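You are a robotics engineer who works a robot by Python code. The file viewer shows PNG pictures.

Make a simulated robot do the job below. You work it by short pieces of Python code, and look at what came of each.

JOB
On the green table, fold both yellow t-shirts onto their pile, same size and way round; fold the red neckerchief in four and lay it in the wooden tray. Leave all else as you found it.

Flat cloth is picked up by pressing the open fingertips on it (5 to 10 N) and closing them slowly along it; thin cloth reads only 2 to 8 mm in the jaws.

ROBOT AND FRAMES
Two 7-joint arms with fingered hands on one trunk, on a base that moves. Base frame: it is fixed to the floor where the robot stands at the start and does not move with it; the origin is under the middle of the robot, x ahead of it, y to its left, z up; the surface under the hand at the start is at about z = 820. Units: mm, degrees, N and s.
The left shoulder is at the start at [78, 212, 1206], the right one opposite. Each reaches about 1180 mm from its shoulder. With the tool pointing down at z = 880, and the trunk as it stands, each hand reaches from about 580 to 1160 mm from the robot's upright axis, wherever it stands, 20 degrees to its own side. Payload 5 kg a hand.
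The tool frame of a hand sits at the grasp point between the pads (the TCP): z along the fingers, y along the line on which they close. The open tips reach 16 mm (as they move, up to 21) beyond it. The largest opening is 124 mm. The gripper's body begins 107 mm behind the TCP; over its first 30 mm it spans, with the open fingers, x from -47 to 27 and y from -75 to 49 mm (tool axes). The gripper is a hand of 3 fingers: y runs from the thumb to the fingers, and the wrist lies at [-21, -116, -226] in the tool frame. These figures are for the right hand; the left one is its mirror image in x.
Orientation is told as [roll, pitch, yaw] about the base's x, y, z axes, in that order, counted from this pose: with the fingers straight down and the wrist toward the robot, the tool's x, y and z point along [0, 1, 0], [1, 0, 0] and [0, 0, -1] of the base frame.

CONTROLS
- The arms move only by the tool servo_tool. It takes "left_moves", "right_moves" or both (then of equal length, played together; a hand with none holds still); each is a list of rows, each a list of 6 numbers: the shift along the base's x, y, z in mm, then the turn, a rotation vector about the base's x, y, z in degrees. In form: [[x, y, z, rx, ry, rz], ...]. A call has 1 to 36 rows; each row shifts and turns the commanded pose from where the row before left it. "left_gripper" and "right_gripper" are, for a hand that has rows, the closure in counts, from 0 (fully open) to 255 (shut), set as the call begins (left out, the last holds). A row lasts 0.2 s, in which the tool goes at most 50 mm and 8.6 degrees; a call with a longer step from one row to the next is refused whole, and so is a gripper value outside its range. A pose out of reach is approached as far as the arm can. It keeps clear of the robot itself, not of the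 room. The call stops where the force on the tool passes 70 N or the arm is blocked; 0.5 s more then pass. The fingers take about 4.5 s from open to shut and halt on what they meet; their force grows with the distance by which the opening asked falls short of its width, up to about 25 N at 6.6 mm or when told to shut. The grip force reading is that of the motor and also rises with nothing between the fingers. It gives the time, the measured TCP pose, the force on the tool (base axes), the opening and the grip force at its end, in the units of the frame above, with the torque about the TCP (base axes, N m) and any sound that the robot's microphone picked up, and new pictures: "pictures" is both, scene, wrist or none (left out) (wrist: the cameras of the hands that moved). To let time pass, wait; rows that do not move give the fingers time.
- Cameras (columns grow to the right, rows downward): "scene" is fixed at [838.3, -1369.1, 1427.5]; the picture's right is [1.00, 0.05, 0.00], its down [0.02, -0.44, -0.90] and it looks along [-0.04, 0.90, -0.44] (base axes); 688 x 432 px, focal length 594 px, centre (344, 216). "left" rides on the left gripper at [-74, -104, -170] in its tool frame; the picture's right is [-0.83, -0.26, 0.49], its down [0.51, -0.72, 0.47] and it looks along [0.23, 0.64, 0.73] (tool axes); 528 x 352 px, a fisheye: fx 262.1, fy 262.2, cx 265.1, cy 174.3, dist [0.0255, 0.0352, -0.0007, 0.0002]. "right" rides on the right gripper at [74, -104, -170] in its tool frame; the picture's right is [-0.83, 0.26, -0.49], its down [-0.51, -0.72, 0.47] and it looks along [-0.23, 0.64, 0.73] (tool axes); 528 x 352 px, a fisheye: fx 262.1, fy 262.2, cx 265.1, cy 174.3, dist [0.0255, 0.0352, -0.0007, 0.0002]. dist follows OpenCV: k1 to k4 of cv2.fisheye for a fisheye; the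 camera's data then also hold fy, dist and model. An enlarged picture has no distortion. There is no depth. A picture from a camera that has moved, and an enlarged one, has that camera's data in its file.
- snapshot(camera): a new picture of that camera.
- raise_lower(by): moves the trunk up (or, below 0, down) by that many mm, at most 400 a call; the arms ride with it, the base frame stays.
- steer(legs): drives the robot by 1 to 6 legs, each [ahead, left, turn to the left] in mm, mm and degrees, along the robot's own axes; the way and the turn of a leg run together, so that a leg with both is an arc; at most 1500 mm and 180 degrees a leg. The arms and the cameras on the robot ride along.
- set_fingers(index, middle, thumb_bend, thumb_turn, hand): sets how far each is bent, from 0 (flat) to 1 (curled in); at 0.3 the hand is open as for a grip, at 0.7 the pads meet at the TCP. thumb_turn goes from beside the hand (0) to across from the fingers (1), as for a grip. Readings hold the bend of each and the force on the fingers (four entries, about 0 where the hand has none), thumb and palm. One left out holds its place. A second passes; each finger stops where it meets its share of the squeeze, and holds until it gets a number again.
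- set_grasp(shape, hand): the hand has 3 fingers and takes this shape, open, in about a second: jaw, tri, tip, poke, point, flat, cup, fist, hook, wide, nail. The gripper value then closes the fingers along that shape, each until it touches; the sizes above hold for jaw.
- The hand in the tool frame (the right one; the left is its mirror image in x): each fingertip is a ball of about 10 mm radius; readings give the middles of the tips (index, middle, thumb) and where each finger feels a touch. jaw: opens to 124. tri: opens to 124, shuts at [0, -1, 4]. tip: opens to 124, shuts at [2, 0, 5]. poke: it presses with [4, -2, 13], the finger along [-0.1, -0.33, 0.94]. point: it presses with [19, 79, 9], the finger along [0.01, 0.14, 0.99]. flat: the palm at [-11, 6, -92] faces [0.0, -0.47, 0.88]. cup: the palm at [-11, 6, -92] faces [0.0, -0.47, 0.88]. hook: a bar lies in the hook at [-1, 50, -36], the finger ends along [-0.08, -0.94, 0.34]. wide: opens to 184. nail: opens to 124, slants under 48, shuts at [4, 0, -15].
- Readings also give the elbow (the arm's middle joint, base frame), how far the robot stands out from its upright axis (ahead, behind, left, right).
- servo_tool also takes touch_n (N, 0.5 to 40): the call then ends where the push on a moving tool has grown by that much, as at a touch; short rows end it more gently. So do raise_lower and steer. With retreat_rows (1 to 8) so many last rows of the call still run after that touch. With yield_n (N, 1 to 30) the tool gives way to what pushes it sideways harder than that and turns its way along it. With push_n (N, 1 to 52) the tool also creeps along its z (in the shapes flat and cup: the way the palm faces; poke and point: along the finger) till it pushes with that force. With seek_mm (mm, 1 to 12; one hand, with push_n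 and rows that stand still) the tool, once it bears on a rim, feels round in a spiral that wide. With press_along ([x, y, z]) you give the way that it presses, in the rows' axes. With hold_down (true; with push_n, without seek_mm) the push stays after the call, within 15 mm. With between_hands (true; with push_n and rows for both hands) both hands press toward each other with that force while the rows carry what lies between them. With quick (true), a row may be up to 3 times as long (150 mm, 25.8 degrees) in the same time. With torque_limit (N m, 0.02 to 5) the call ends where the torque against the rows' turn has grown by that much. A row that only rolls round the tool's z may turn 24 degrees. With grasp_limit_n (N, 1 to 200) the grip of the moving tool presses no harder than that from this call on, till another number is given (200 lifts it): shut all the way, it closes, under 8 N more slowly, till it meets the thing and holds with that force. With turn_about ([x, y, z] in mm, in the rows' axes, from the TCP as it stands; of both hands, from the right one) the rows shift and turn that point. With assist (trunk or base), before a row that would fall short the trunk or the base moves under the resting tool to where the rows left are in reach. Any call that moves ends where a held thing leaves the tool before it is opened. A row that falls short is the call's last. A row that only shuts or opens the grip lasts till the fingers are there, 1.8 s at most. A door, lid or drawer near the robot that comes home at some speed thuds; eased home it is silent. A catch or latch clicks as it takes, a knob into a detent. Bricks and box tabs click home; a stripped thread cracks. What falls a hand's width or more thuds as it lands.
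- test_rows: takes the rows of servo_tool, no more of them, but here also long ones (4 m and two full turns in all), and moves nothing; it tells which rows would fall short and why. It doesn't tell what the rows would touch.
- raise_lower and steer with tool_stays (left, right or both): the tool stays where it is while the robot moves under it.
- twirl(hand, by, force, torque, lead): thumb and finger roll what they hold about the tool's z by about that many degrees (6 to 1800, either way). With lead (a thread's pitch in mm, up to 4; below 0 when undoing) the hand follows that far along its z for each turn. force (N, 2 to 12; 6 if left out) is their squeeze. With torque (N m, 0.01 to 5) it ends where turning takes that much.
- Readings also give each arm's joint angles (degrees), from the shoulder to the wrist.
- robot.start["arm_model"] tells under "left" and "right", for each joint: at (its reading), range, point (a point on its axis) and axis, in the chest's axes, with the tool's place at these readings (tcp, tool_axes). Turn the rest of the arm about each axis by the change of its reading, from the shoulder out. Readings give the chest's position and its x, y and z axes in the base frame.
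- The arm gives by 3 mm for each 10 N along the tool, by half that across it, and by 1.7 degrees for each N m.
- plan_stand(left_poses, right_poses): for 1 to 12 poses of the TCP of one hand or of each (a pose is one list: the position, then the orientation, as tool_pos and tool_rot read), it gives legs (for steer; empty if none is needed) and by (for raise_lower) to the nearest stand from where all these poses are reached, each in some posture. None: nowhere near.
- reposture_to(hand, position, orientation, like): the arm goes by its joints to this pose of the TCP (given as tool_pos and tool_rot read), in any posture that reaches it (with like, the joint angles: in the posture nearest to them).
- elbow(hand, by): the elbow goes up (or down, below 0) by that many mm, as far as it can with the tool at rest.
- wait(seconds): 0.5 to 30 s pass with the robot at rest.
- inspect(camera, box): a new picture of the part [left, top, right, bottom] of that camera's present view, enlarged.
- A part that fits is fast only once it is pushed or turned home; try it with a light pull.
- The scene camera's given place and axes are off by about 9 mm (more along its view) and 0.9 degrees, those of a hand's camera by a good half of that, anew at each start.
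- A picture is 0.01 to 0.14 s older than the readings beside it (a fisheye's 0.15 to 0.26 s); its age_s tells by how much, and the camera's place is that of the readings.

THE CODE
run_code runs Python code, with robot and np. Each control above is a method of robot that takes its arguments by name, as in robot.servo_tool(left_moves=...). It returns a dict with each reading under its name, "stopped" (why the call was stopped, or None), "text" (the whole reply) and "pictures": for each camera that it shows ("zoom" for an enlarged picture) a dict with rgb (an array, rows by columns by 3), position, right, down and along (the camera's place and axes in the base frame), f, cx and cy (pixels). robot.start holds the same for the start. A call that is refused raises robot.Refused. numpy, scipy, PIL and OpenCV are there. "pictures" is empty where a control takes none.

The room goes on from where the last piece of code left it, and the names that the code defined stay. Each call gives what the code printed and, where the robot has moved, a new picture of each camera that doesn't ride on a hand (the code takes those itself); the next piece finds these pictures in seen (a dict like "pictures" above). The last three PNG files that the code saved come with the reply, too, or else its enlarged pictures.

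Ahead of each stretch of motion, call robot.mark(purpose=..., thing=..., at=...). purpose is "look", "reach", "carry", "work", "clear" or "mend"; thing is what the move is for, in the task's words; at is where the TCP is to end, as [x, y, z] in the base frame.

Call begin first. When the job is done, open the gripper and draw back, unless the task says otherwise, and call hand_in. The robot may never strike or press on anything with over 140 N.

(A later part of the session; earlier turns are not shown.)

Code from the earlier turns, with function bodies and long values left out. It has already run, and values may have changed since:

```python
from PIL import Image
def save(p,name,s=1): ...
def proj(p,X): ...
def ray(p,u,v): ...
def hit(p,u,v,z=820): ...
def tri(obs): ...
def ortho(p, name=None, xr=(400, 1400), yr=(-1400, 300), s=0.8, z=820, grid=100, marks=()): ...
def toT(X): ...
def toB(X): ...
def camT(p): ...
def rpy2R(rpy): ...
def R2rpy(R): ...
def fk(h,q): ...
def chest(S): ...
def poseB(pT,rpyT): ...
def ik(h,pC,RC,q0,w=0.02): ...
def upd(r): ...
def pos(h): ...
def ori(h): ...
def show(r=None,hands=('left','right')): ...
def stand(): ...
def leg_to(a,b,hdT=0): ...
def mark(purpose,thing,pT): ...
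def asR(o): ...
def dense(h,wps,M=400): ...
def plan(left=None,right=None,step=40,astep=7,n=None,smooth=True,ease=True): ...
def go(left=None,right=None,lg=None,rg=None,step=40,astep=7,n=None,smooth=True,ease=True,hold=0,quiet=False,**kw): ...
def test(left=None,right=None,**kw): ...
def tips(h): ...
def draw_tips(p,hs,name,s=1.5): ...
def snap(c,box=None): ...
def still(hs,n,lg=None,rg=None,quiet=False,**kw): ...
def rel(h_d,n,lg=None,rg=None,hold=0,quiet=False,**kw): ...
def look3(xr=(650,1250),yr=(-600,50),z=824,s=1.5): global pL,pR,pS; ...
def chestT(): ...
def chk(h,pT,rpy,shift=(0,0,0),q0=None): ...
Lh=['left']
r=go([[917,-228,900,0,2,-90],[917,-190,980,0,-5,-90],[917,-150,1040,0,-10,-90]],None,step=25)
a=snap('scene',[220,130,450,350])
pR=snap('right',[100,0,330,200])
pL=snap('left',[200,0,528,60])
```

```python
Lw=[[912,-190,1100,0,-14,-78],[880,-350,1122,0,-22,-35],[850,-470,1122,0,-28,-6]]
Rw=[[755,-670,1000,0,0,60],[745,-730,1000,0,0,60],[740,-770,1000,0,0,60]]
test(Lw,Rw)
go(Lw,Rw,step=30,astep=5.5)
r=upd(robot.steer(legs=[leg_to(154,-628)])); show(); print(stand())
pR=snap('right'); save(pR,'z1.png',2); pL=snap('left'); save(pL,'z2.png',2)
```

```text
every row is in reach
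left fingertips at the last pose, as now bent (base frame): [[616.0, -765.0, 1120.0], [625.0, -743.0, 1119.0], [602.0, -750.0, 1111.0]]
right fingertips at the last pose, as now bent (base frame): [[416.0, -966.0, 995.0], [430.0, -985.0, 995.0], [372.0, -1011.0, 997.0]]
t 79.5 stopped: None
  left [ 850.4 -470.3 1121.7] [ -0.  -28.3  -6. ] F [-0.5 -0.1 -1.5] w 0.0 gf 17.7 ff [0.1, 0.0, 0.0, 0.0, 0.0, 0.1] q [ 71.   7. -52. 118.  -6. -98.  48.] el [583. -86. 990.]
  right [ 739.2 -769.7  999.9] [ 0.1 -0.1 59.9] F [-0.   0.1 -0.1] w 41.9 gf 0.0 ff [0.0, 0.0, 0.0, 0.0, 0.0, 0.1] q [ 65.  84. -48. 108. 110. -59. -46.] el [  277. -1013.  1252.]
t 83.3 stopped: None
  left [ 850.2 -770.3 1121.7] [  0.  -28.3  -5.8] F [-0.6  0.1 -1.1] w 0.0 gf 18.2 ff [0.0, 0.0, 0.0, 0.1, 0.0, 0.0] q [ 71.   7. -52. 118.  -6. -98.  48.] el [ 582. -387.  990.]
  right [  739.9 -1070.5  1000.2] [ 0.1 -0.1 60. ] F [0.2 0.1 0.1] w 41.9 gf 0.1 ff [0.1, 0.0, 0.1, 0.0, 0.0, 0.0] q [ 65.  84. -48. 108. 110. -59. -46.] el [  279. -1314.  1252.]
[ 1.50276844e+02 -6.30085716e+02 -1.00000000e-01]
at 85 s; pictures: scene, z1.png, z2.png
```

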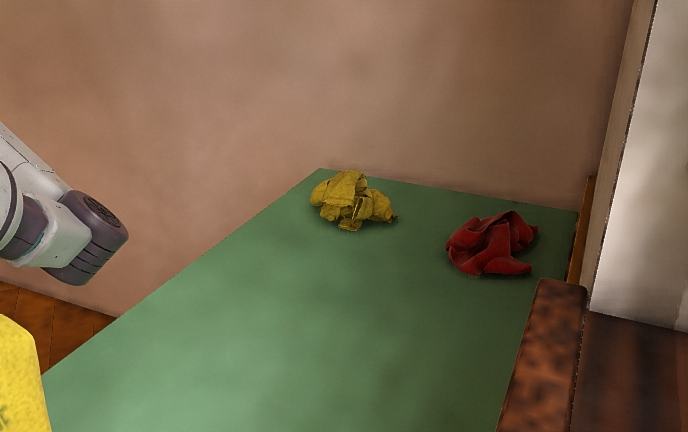

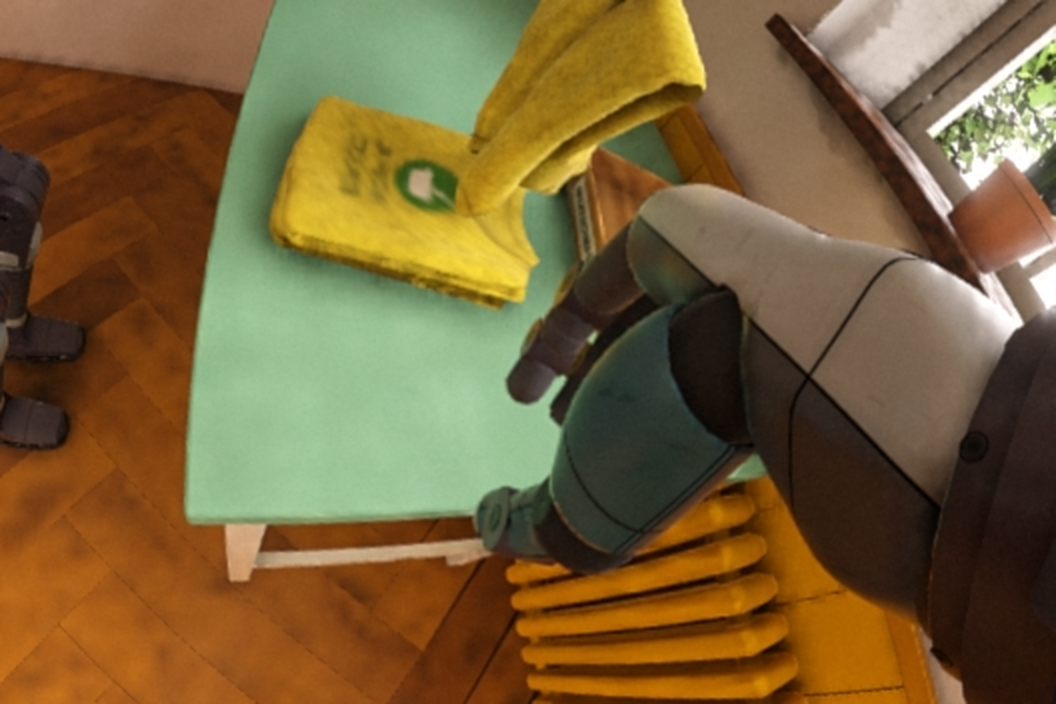

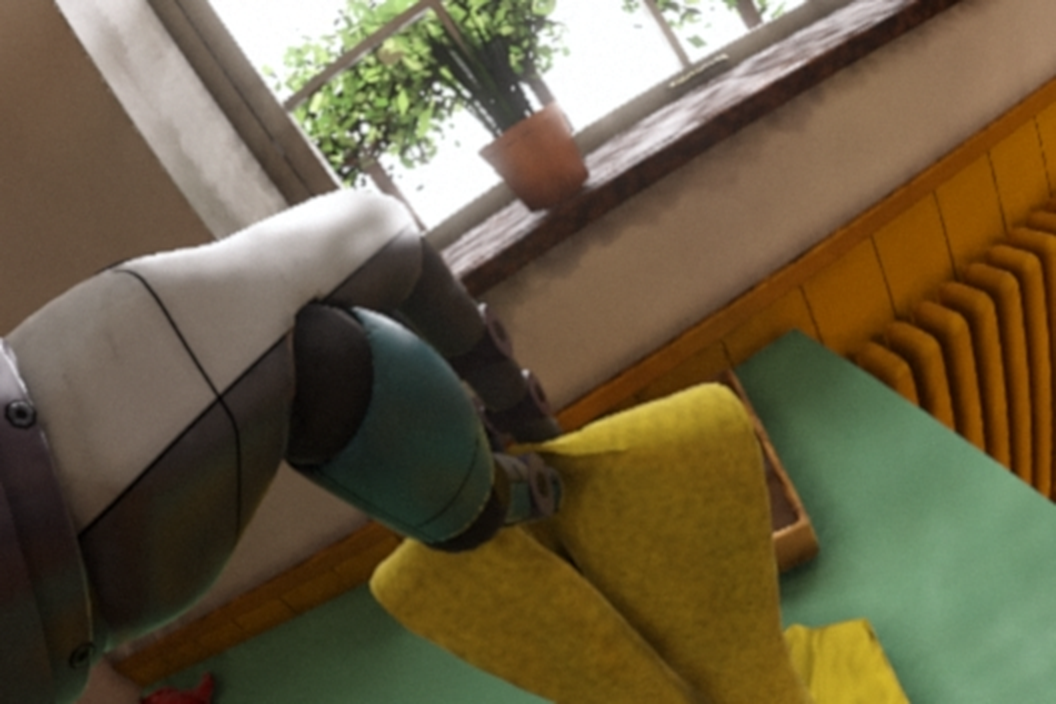

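```python
pRz=snap('right',[130,0,380,150]); save(pRz,'z1.png',1.8)
pLz=snap('left',[200,280,480,352]); save(pLz,'z2.png',1.8)
ortho(pRz,'o1.png',xr=(600,1000),yr=(-950,-600),s=2.2,z=846,grid=50)
```

```text
at 85 s; pictures: z1.png, z2.png, o1.png
```

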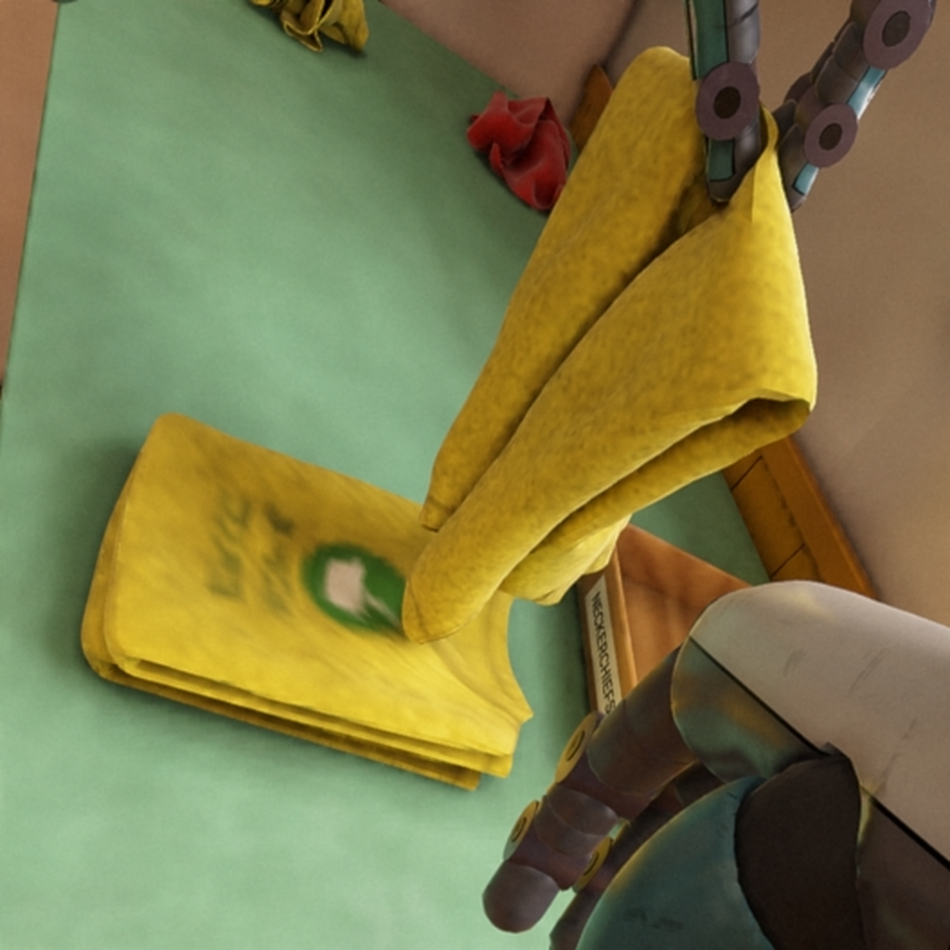

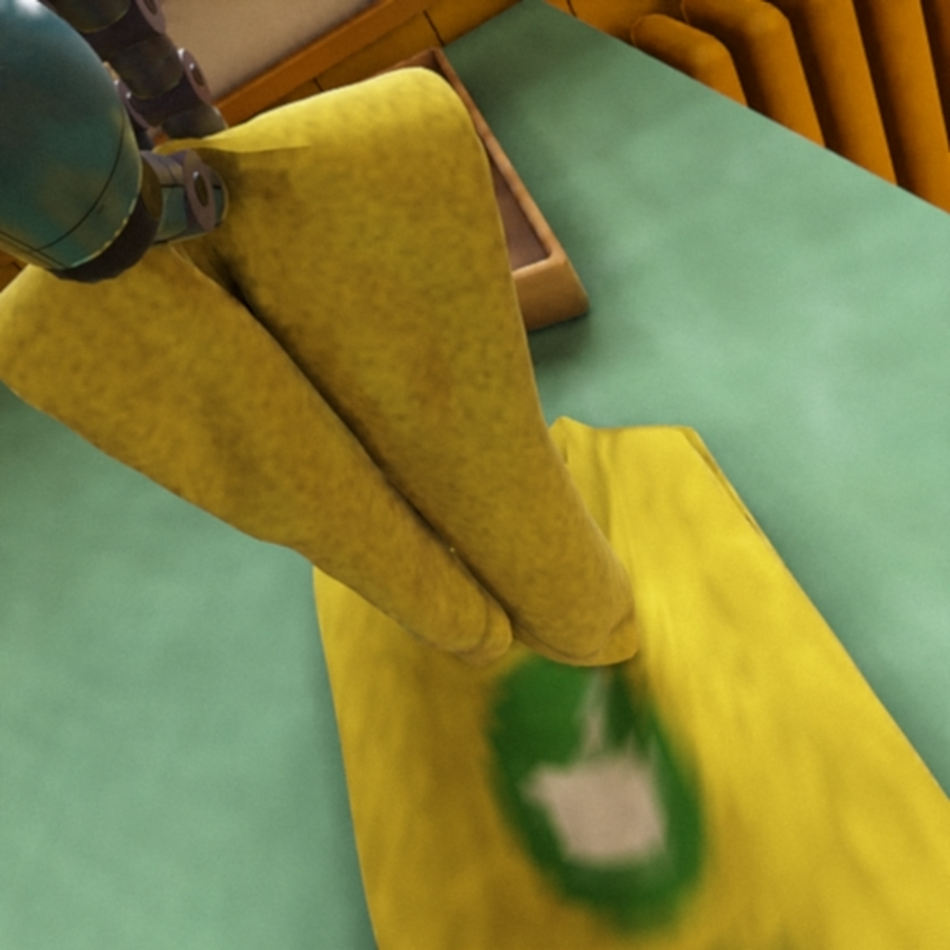

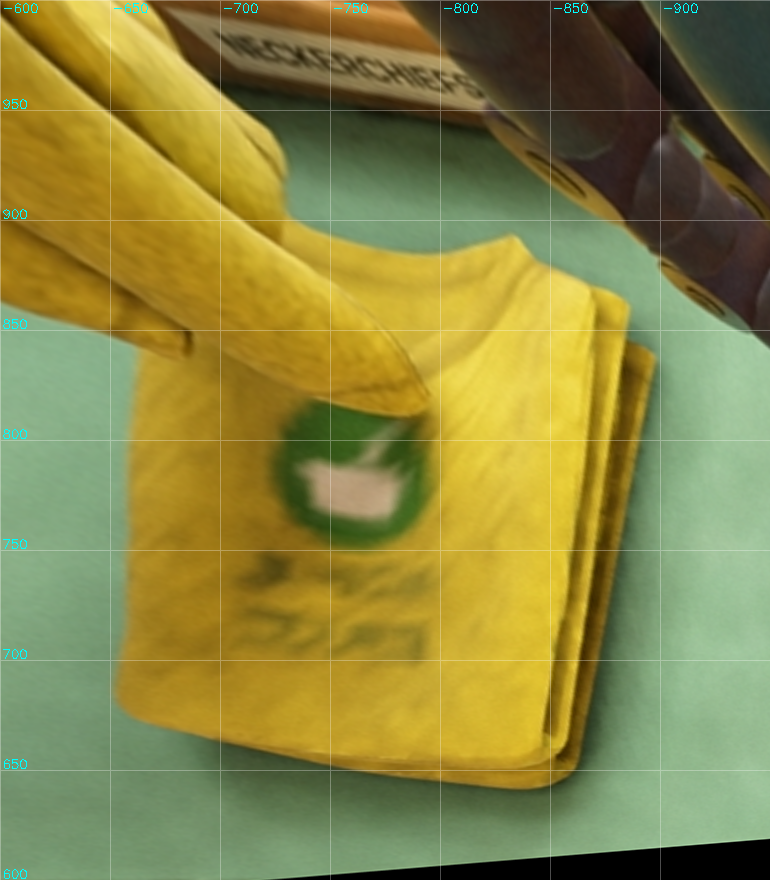

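```python
W1=[[980,-560,1125,0,-28,-3],[1130,-390,1100,0,-30,0],[1160,-380,1065,0,-30,0]]
W2=[[1120,-380,1000,0,-30,0],[1040,-380,930,0,-30,0],[940,-380,880,0,-30,0],[800,-380,858,0,-30,0],[690,-380,850,0,-30,0]]
test(W1+W2,None,step=45)
q=None
for w in W1+W2:
    o=chk('left',w[:3],w[3:],q0=q); q=o[0]; print(w,o)
```

```text
every row is in reach
left fingertips at the last pose, as now bent (base frame): [[501.0, -622.0, 849.0], [509.0, -599.0, 848.0], [488.0, -608.0, 840.0]]
[980, -560, 1125, 0, -28, -3] ([70.0, 24.0, -37.0, 112.0, 10.0, -82.0, 41.0], 0.0, 0.0, [558.0, -239.0, 1012.0])
[1130, -390, 1100, 0, -30, 0] ([74.0, 30.0, -32.0, 88.0, 18.0, -59.0, 31.0], 0.0, 0.0, [557.0, -192.0, 1048.0])
[1160, -380, 1065, 0, -30, 0] ([74.0, 29.0, -33.0, 81.0, 18.0, -53.0, 30.0], 0.0, 0.0, [563.0, -204.0, 1045.0])
[1120, -380, 1000, 0, -30, 0] ([66.0, 31.0, -32.0, 87.0, 14.0, -51.0, 34.0], 0.0, 0.0, [520.0, -187.0, 1005.0])
[1040, -380, 930, 0, -30, 0] ([53.0, 34.0, -30.0, 98.0, 8.0, -50.0, 39.0], 0.0, 0.0, [445.0, -162.0, 959.0])
[940, -380, 880, 0, -30, 0] ([39.0, 38.0, -26.0, 110.0, 1.0, -51.0, 44.0], 0.0, 0.0, [354.0, -138.0, 927.0])
[800, -380, 858, 0, -30, 0] ([20.0, 42.0, -20.0, 126.0, -7.0, -52.0, 49.0], 0.0, 0.0, [228.0, -109.0, 922.0])
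[690, -380, 850, 0, -30, 0] ([3.0, 43.0, -14.0, 137.0, -15.0, -50.0, 53.0], 0.0, 0.0, [120.0, -100.0, 941.0])
at 85 s; pictures: scene
```

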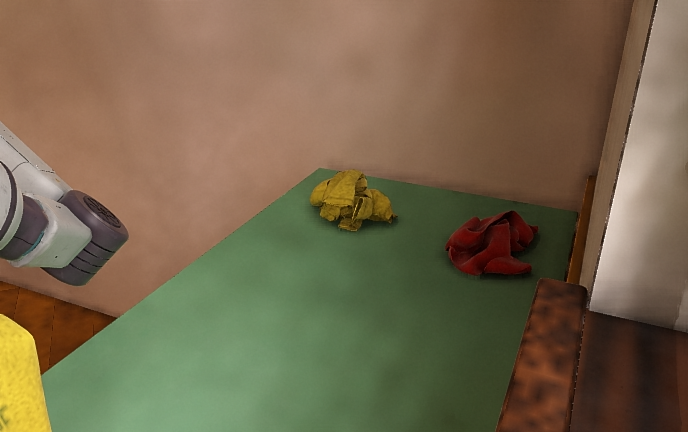

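```python
mark('mend','folded yellow t-shirt: draw it flat',[690,-380,850])
W1=[[980,-560,1120,0,-28,-3],[1130,-400,1085,0,-30,0],[1170,-380,1058,0,-30,0]]
W2=[[1070,-380,1035,0,-30,0],[990,-380,995,0,-30,0],[910,-380,935,0,-30,0]]
go(W1,None,step=35)
go(W2,None,step=25)
a=snap('scene',[200,200,500,430]); save(a,'z1.png',1.5)
pL=snap('left'); save(pL,'z2.png',2)
```

```text
t 89.3 stopped: None
  left [1170.  -381.2 1058.1] [ -0.1 -30.   -0.1] F [-1.   0.3 -1.2] w 0.0 gf 18.3 ff [0.1, 0.0, 0.1, 0.0, 0.0, 0.0] q [ 74.  28. -34.  79.  18. -51.  30.] el [ 567. -208. 1049.]
t 93.0 stopped: None
  left [ 909.9 -380.5  935.1] [  0.3 -30.2  -0.2] F [-0.4  0.1 -0.7] w 0.0 gf 17.9 ff [0.1, 0.1, 0.0, 0.0, 0.1, 0.0] q [ 40.  43. -27. 118.   4. -57.  47.] el [ 352. -106.  955.]
at 93 s; pictures: scene, z1.png, z2.png
```

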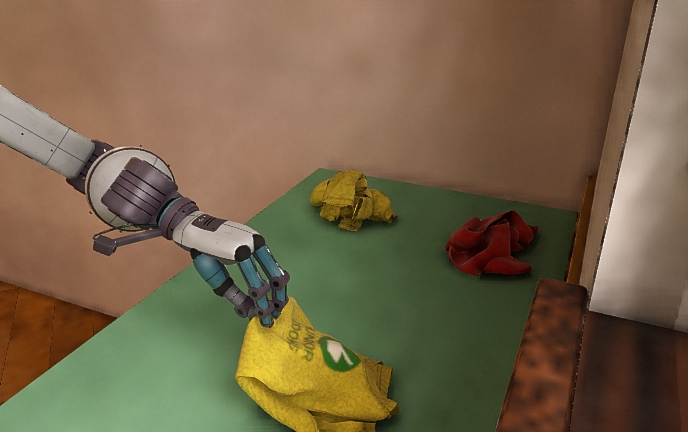

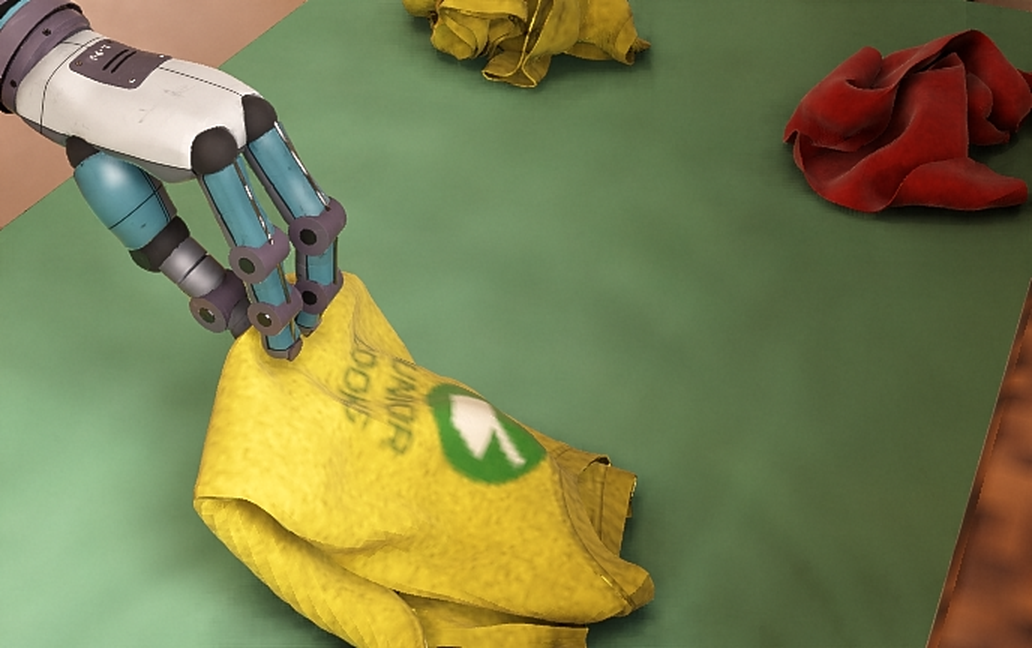

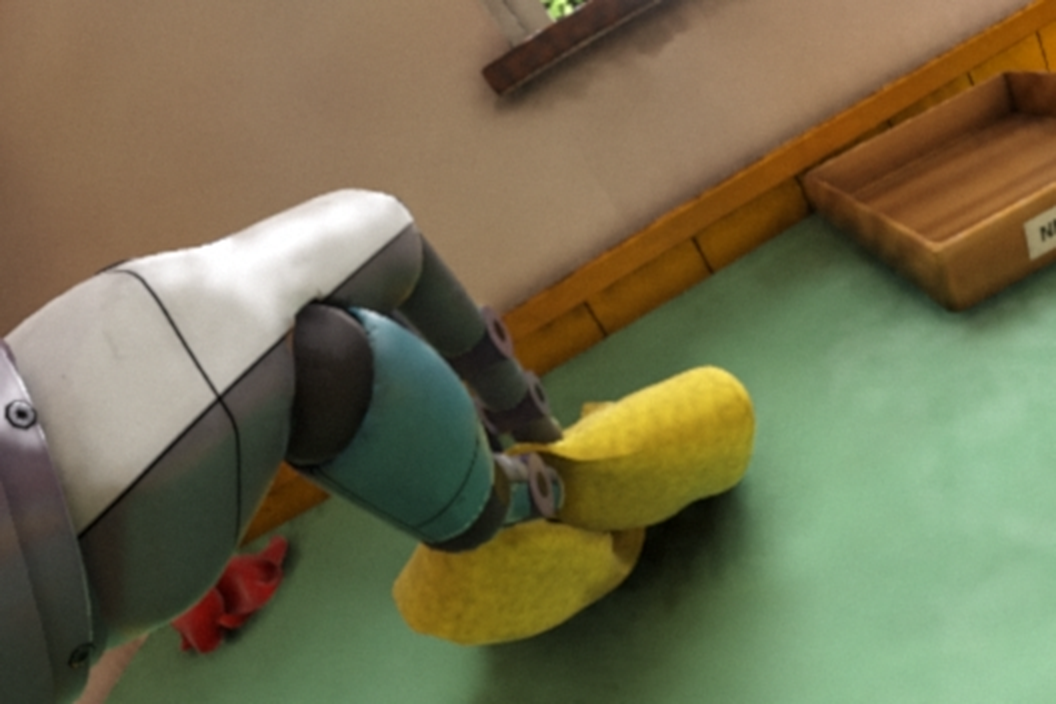

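```python
Lw=[[820,-380,880,0,-30,0],[750,-380,856,0,-30,0],[690,-380,846,0,-30,0]]
Rw=[[740,-900,1000,0,0,45],[740,-740,990,0,0,30],[740,-620,960,0,0,20]]
test(Lw,Rw)
go(Lw,Rw,step=45)
a=snap('scene',[90,270,330,430]); save(a,'z1.png',1.5)
pR=snap('right'); save(pR,'z2.png',2)
```

```text
every row is in reach
left fingertips at the last pose, as now bent (base frame): [[502.0, -621.0, 845.0], [509.0, -598.0, 843.0], [489.0, -607.0, 836.0]]
right fingertips at the last pose, as now bent (base frame): [[484.0, -844.0, 955.0], [484.0, -868.0, 955.0], [422.0, -850.0, 957.0]]
t 96.2 stopped: None
  left [ 690.4 -380.7  846.5] [ -0.1 -29.9   0.1] F [0.2 0.2 1.3] w 0.0 gf 17.6 ff [0.0, 0.0, 0.0, 0.0, 0.0, 0.0] q [  4.  47. -18. 136. -18. -51.  60.] el [139. -73. 964.]
  right [ 740.  -619.9  960. ] [ 0.2  0.2 20.1] F [ 0.3 -0.1  0.6] w 41.9 gf 0.1 ff [0.0, 0.0, 0.0, 0.1, 0.0, 0.1] q [ 74.  35. -63. 128.  35. -90.  55.] el [  542. -1090.  1049.]
at 97 s; pictures: scene, z1.png, z2.png
```

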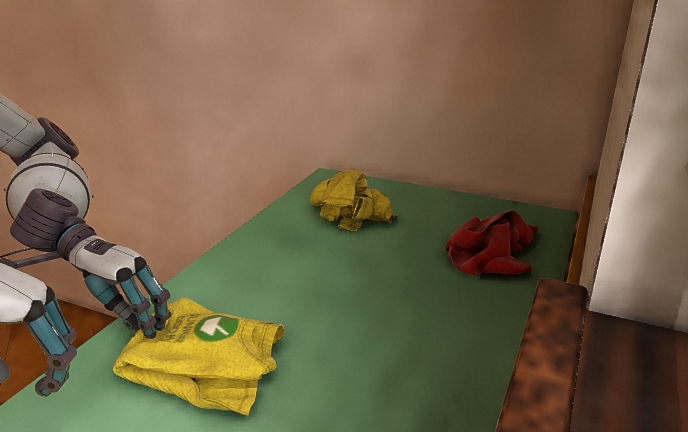

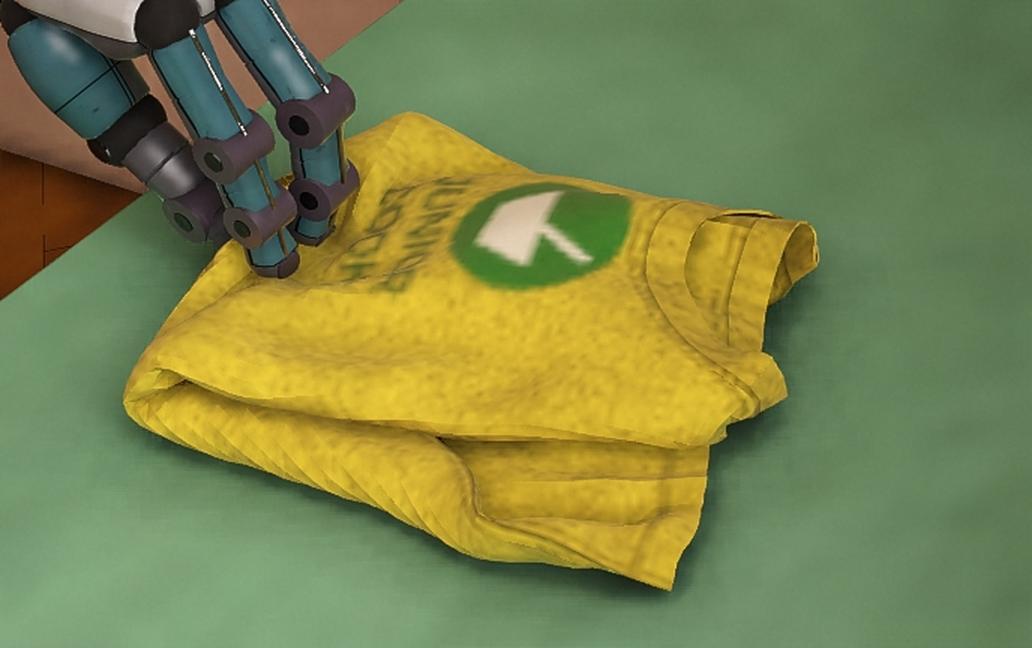

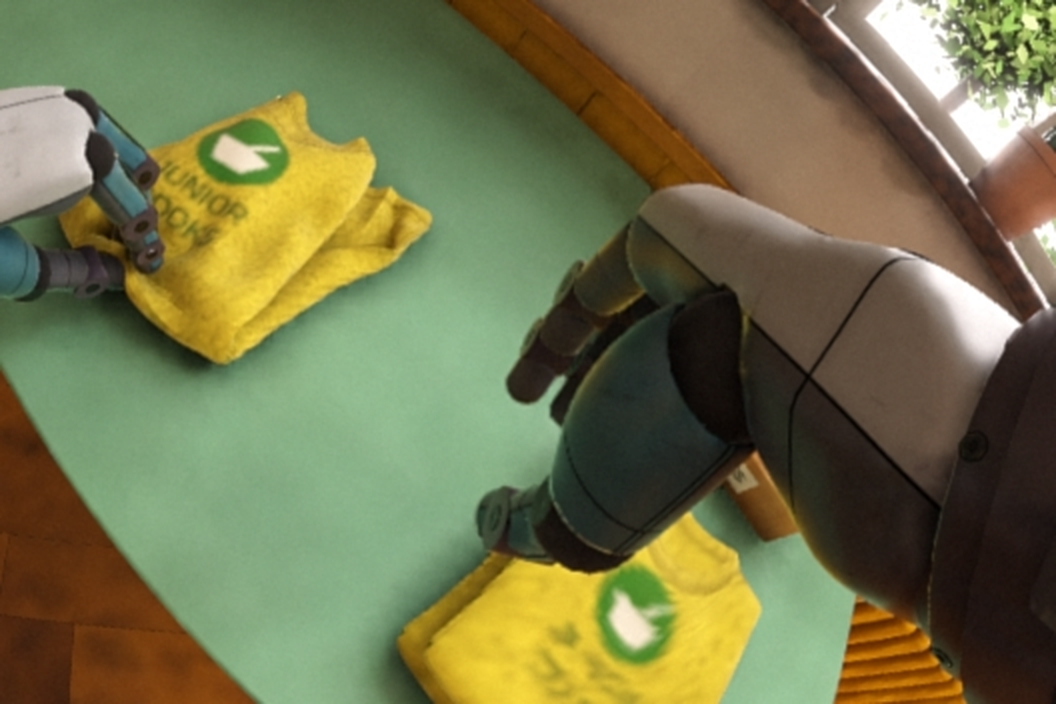

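```python
mark('clear','folded yellow t-shirt',[680,-300,960])
go([[680,-380,850,0,-30,0],[662,-378,875,0,-25,0]],None,step=6,lg=165,quiet=True)
go([[665,-340,930,0,-10,0],[690,-290,965,0,0,0]],None,step=35)
a=snap('scene',[90,270,330,430]); save(a,'z1.png',1.5)
pR=snap('right',[0,20,250,220]); pL=snap('left',[220,0,528,300]); save(pL,'z2.png',1.8)
A=ortho(pL,None,xr=(600,1000),yr=(-580,-220),s=1.6,z=835,grid=50)
Bb=ortho(pR,None,xr=(600,1000),yr=(-580,-220),s=1.6,z=835,grid=50)
Image.fromarray(np.hstack([A,Bb])).save('o1.png')
```

```text
t 99.5 stopped: None
  left [ 662.9 -363.6  896.9] [ -0.1 -18.9  -0. ] F [-0.4 -0.1 -0.5] w 44.3 gf 0.0 ff [0.1, 0.1, 0.0, 0.0, 0.0, 0.1] q [  9.  57. -15. 144.   3. -65.  57.] el [ 179.  -21. 1023.]
at 100 s; pictures: scene, z1.png, z2.png, o1.png
```

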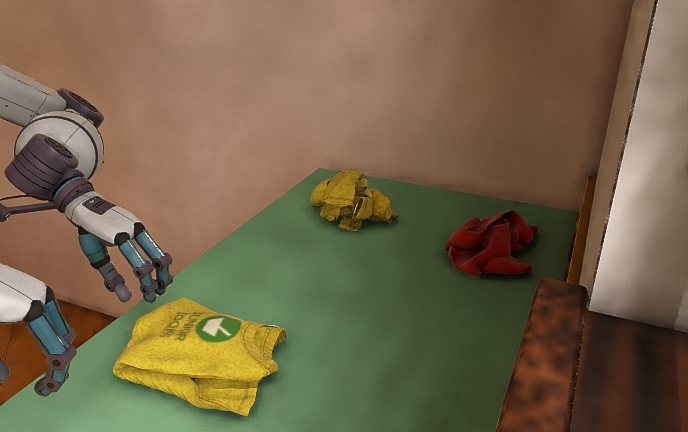

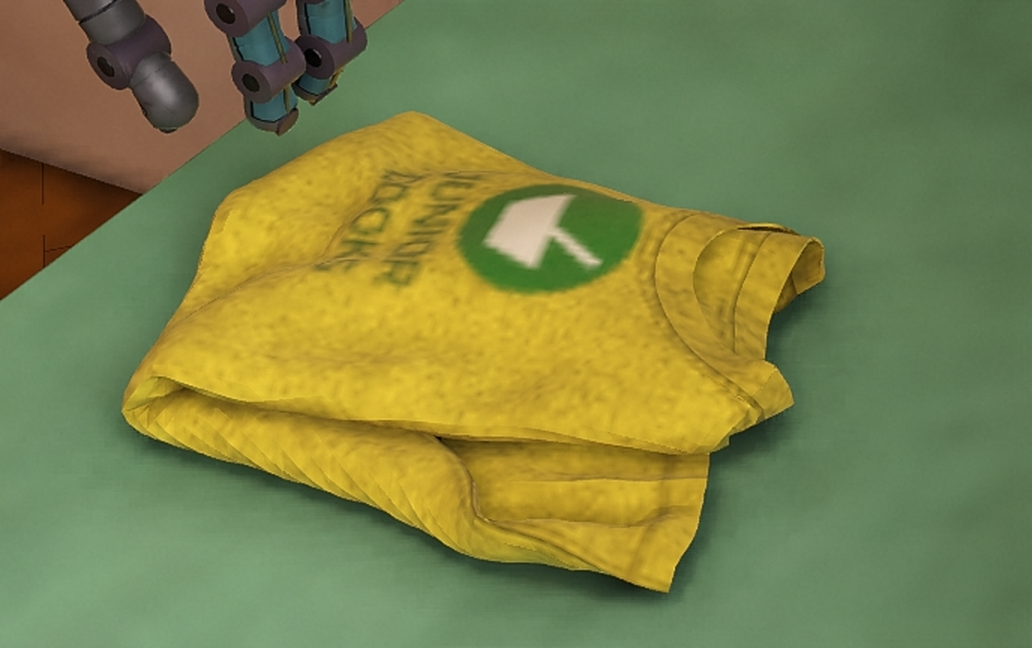

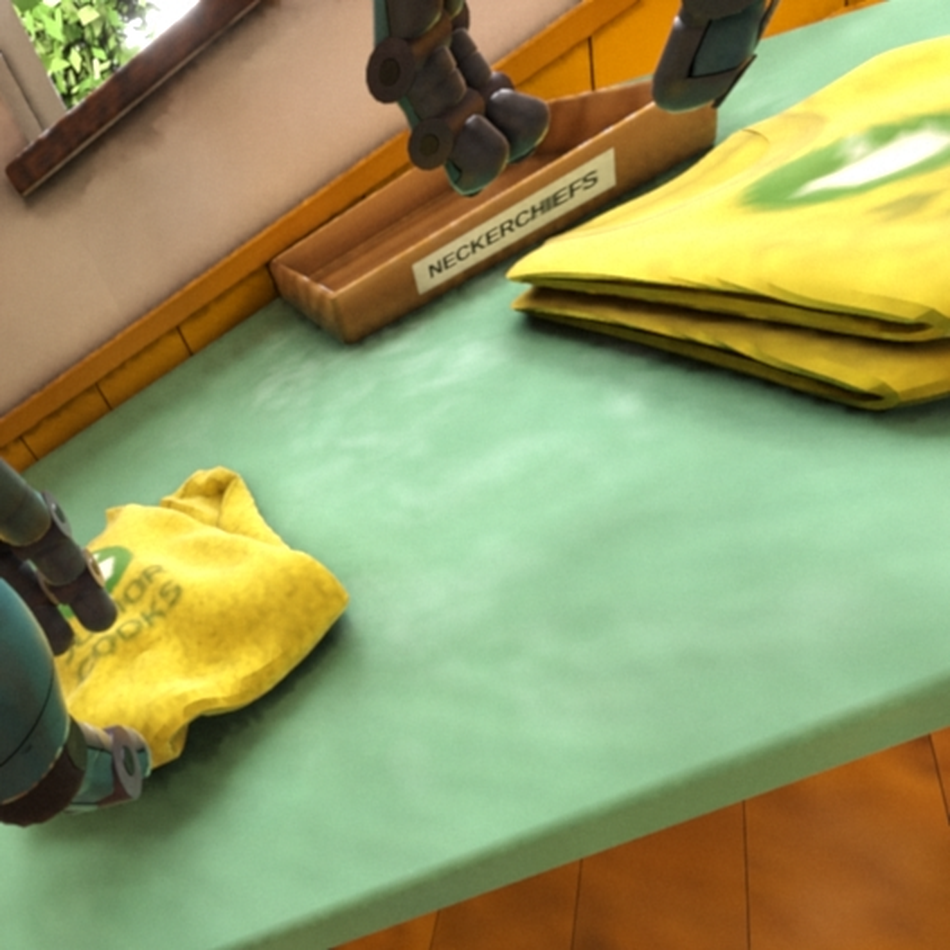

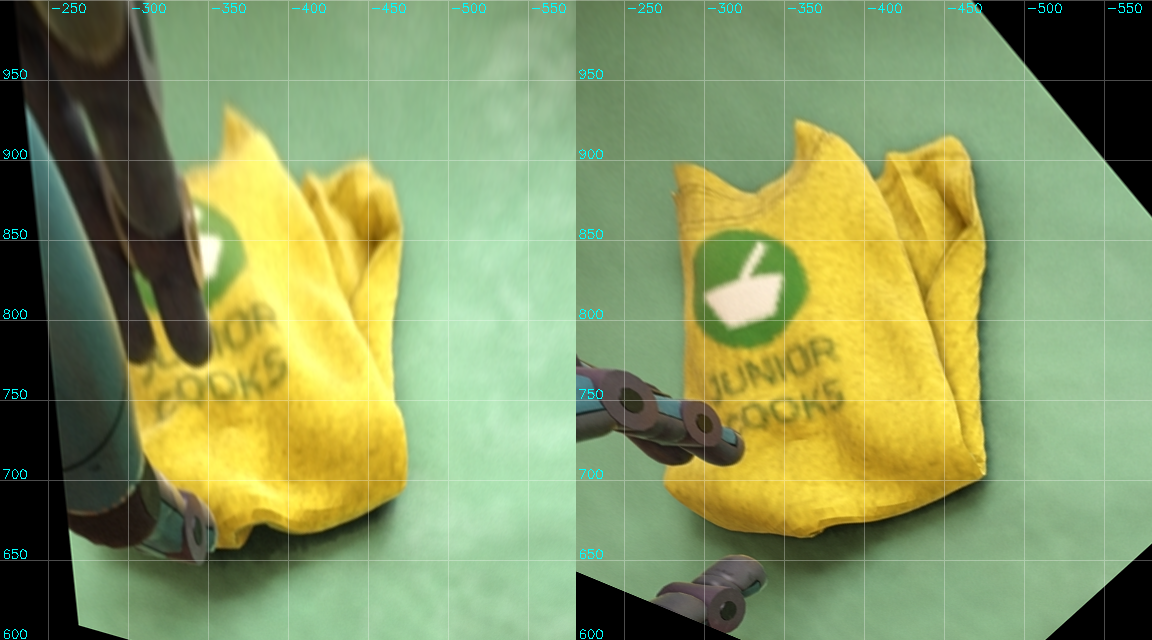

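```python
mark('mend','folded yellow t-shirt: left side',[770,-150,930])
r=upd(robot.steer(legs=[leg_to(70,-600)])); print(stand())
Lw=[[680,-250,925,0,-10,-10],[790,-150,930,0,0,-30]]
test(Lw); go(Lw,None)
pL=snap('left',[280,20,528,300]); save(pL,'z2.png',1.8)
pR=snap('right',[0,20,250,220]); save(pR,'z1.png',1.8)
A=ortho(pL,None,xr=(600,1000),yr=(-580,-220),s=1.6,z=835,grid=50)
Bb=ortho(pR,None,xr=(600,1000),yr=(-580,-220),s=1.6,z=835,grid=50)
Image.fromarray(np.hstack([A,Bb])).save('o1.png')
```

```text
[ 6.97034817e+01 -5.98035237e+02 -1.00000000e-01]
every row is in reach
left fingertips at the last pose, as now bent (base frame): [[688.0, -464.0, 926.0], [707.0, -450.0, 926.0], [655.0, -408.0, 927.0]]
t 103.5 stopped: None
  left [ 789.  -149.7  931.2] [ -0.2  -0.2 -30. ] F [-0.3 -0.  -0.3] w 44.3 gf 0.1 ff [0.1, 0.1, 0.0, 0.0, 0.0, 0.0] q [ 53.  63. -28.  97.  76. -62. -14.] el [ 272.   32. 1107.]
at 104 s; pictures: scene, z2.png, z1.png, o1.png
```

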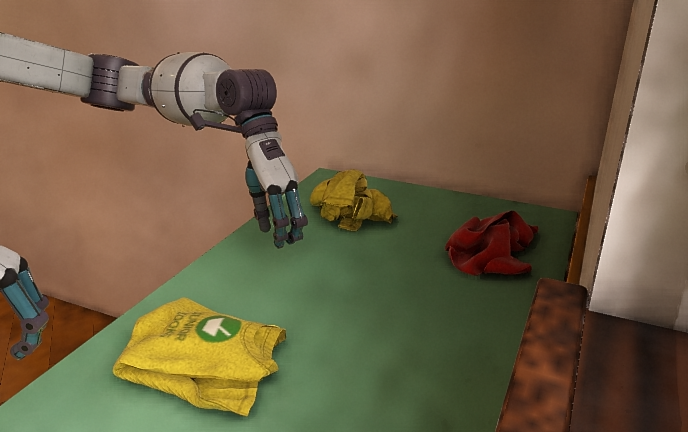

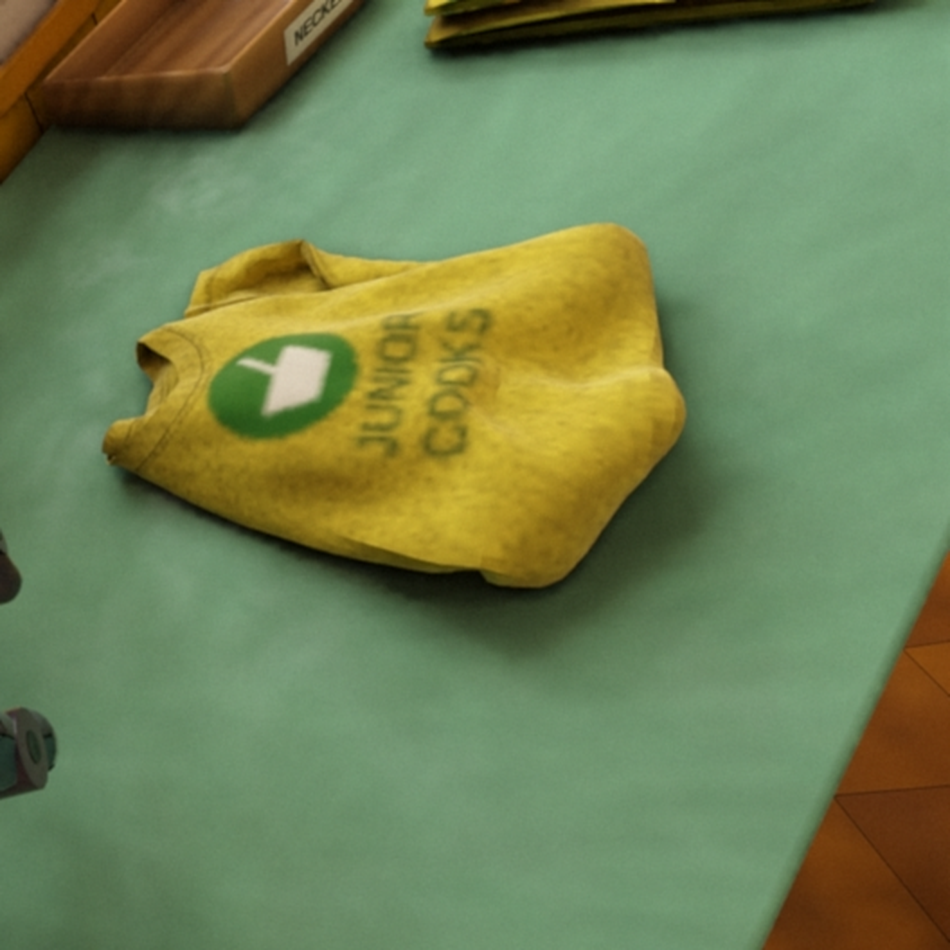

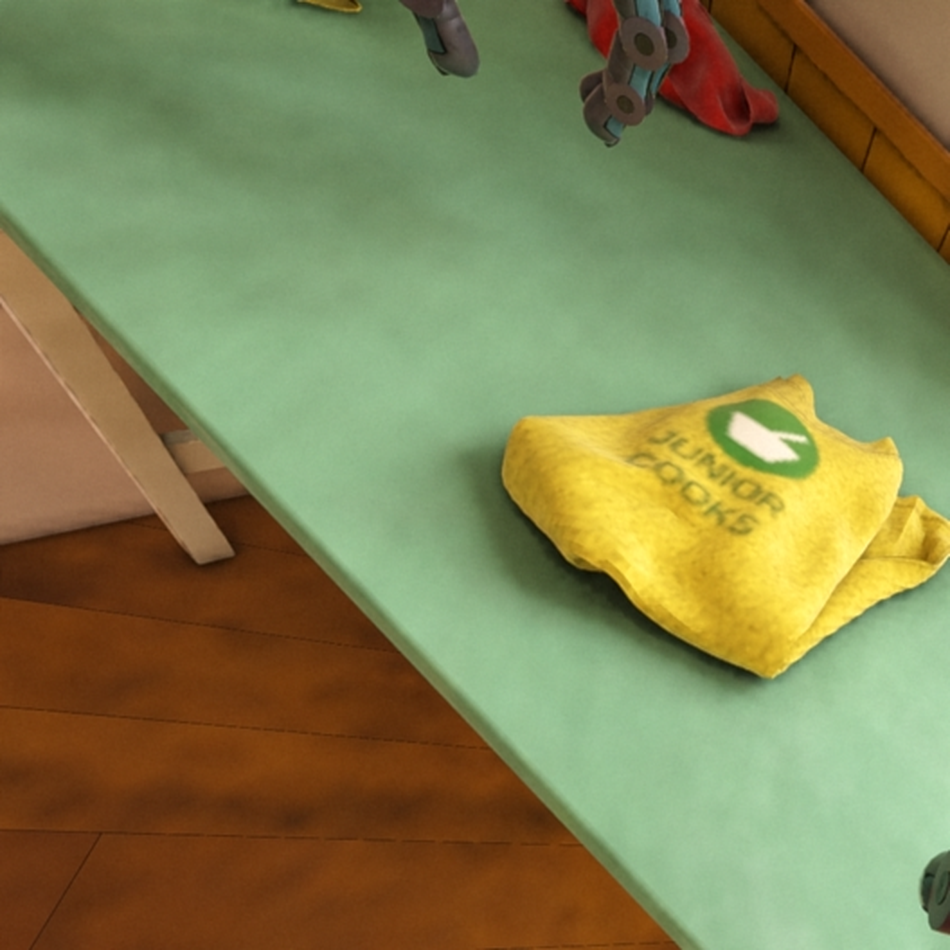

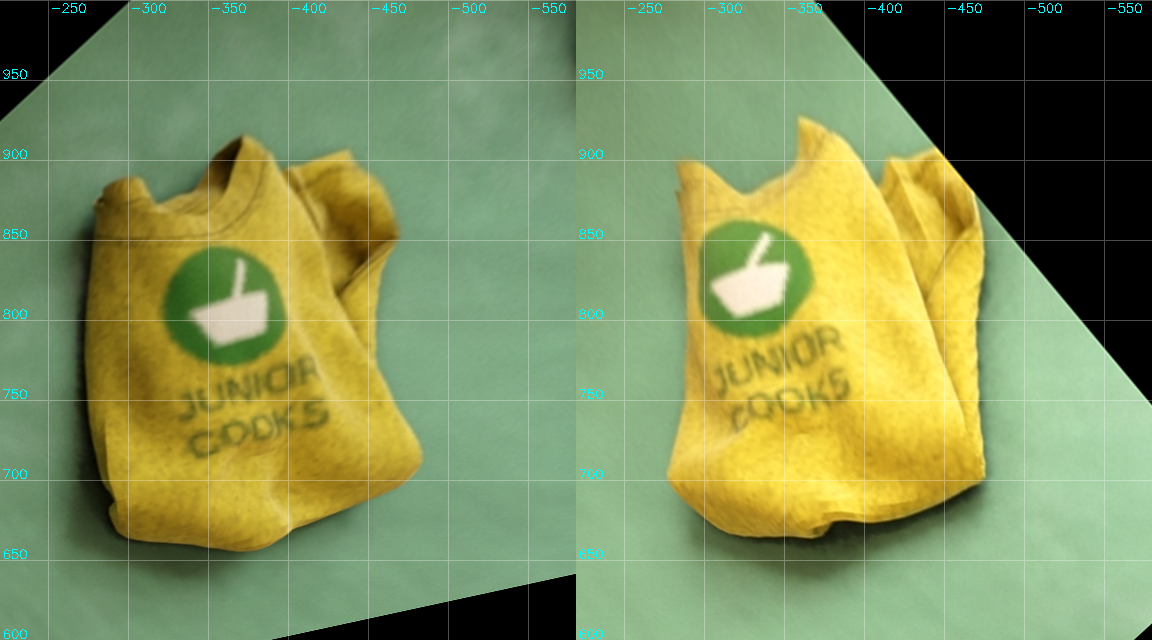

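```python
Lw=[[715,-265,915,0,0,-25],[689,-293,880,0,0,-25]]
Rw=[[705,-490,915,0,0,25],[711,-455,880,0,0,25]]
test(Lw,Rw)
mark('mend','folded yellow t-shirt: corners of the folded edge',Lw[-1][:3])
go(Lw,Rw,step=30,lg=162,rg=162)
print(tips('left'),tips('right'))
pL=snap('left'); pR=snap('right'); save(pL,'z1.png',2); save(pR,'z2.png',2)
mk=np.r_[tips('left'),tips('right')]
A=ortho(pL,None,xr=(600,900),yr=(-520,-230),s=2,z=835,grid=50,marks=mk)
Bb=ortho(pR,None,xr=(600,900),yr=(-520,-230),s=2,z=835,grid=50,marks=mk)
Image.fromarray(np.hstack([A,Bb])).save('o1.png')
```

```text
every row is in reach
left fingertips at the last pose, as now bent (base frame): [[544.0, -558.0, 874.0], [562.0, -543.0, 874.0], [506.0, -506.0, 875.0]]
right fingertips at the last pose, as now bent (base frame): [[519.0, -679.0, 875.0], [520.0, -703.0, 875.0], [457.0, -690.0, 877.0]]
t 105.6 stopped: None
  left [ 689.4 -293.3  880. ] [  0.4   0.1 -24.8] F [-0.1 -0.  -0.3] w 45.5 gf 0.1 ff [0.0, 0.0, 0.1, 0.0, 0.0, 0.1] q [ 42.  63. -30. 120.  53. -60.  17.] el [ 233.   31. 1079.]
  right [ 711.8 -455.2  879.9] [-0.2  0.  24.8] F [0.1 0.  0.2] w 44.8 gf 0.0 ff [0.1, 0.0, 0.1, 0.0, 0.1, 0.0] q [ 74.  20. -70. 109.  27. -82.  52.] el [ 499. -938. 1010.]
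[[ 714.8 -315.1  874.5]
 [ 725.3 -293.6  874.9]
 [ 658.6 -279.6  876.2]] [[ 737.1 -433.6  875.3]
 [ 746.9 -456.4  874.6]
 [ 682.7 -468.6  877. ]]
at 106 s; pictures: scene, z1.png, z2.png, o1.png
```

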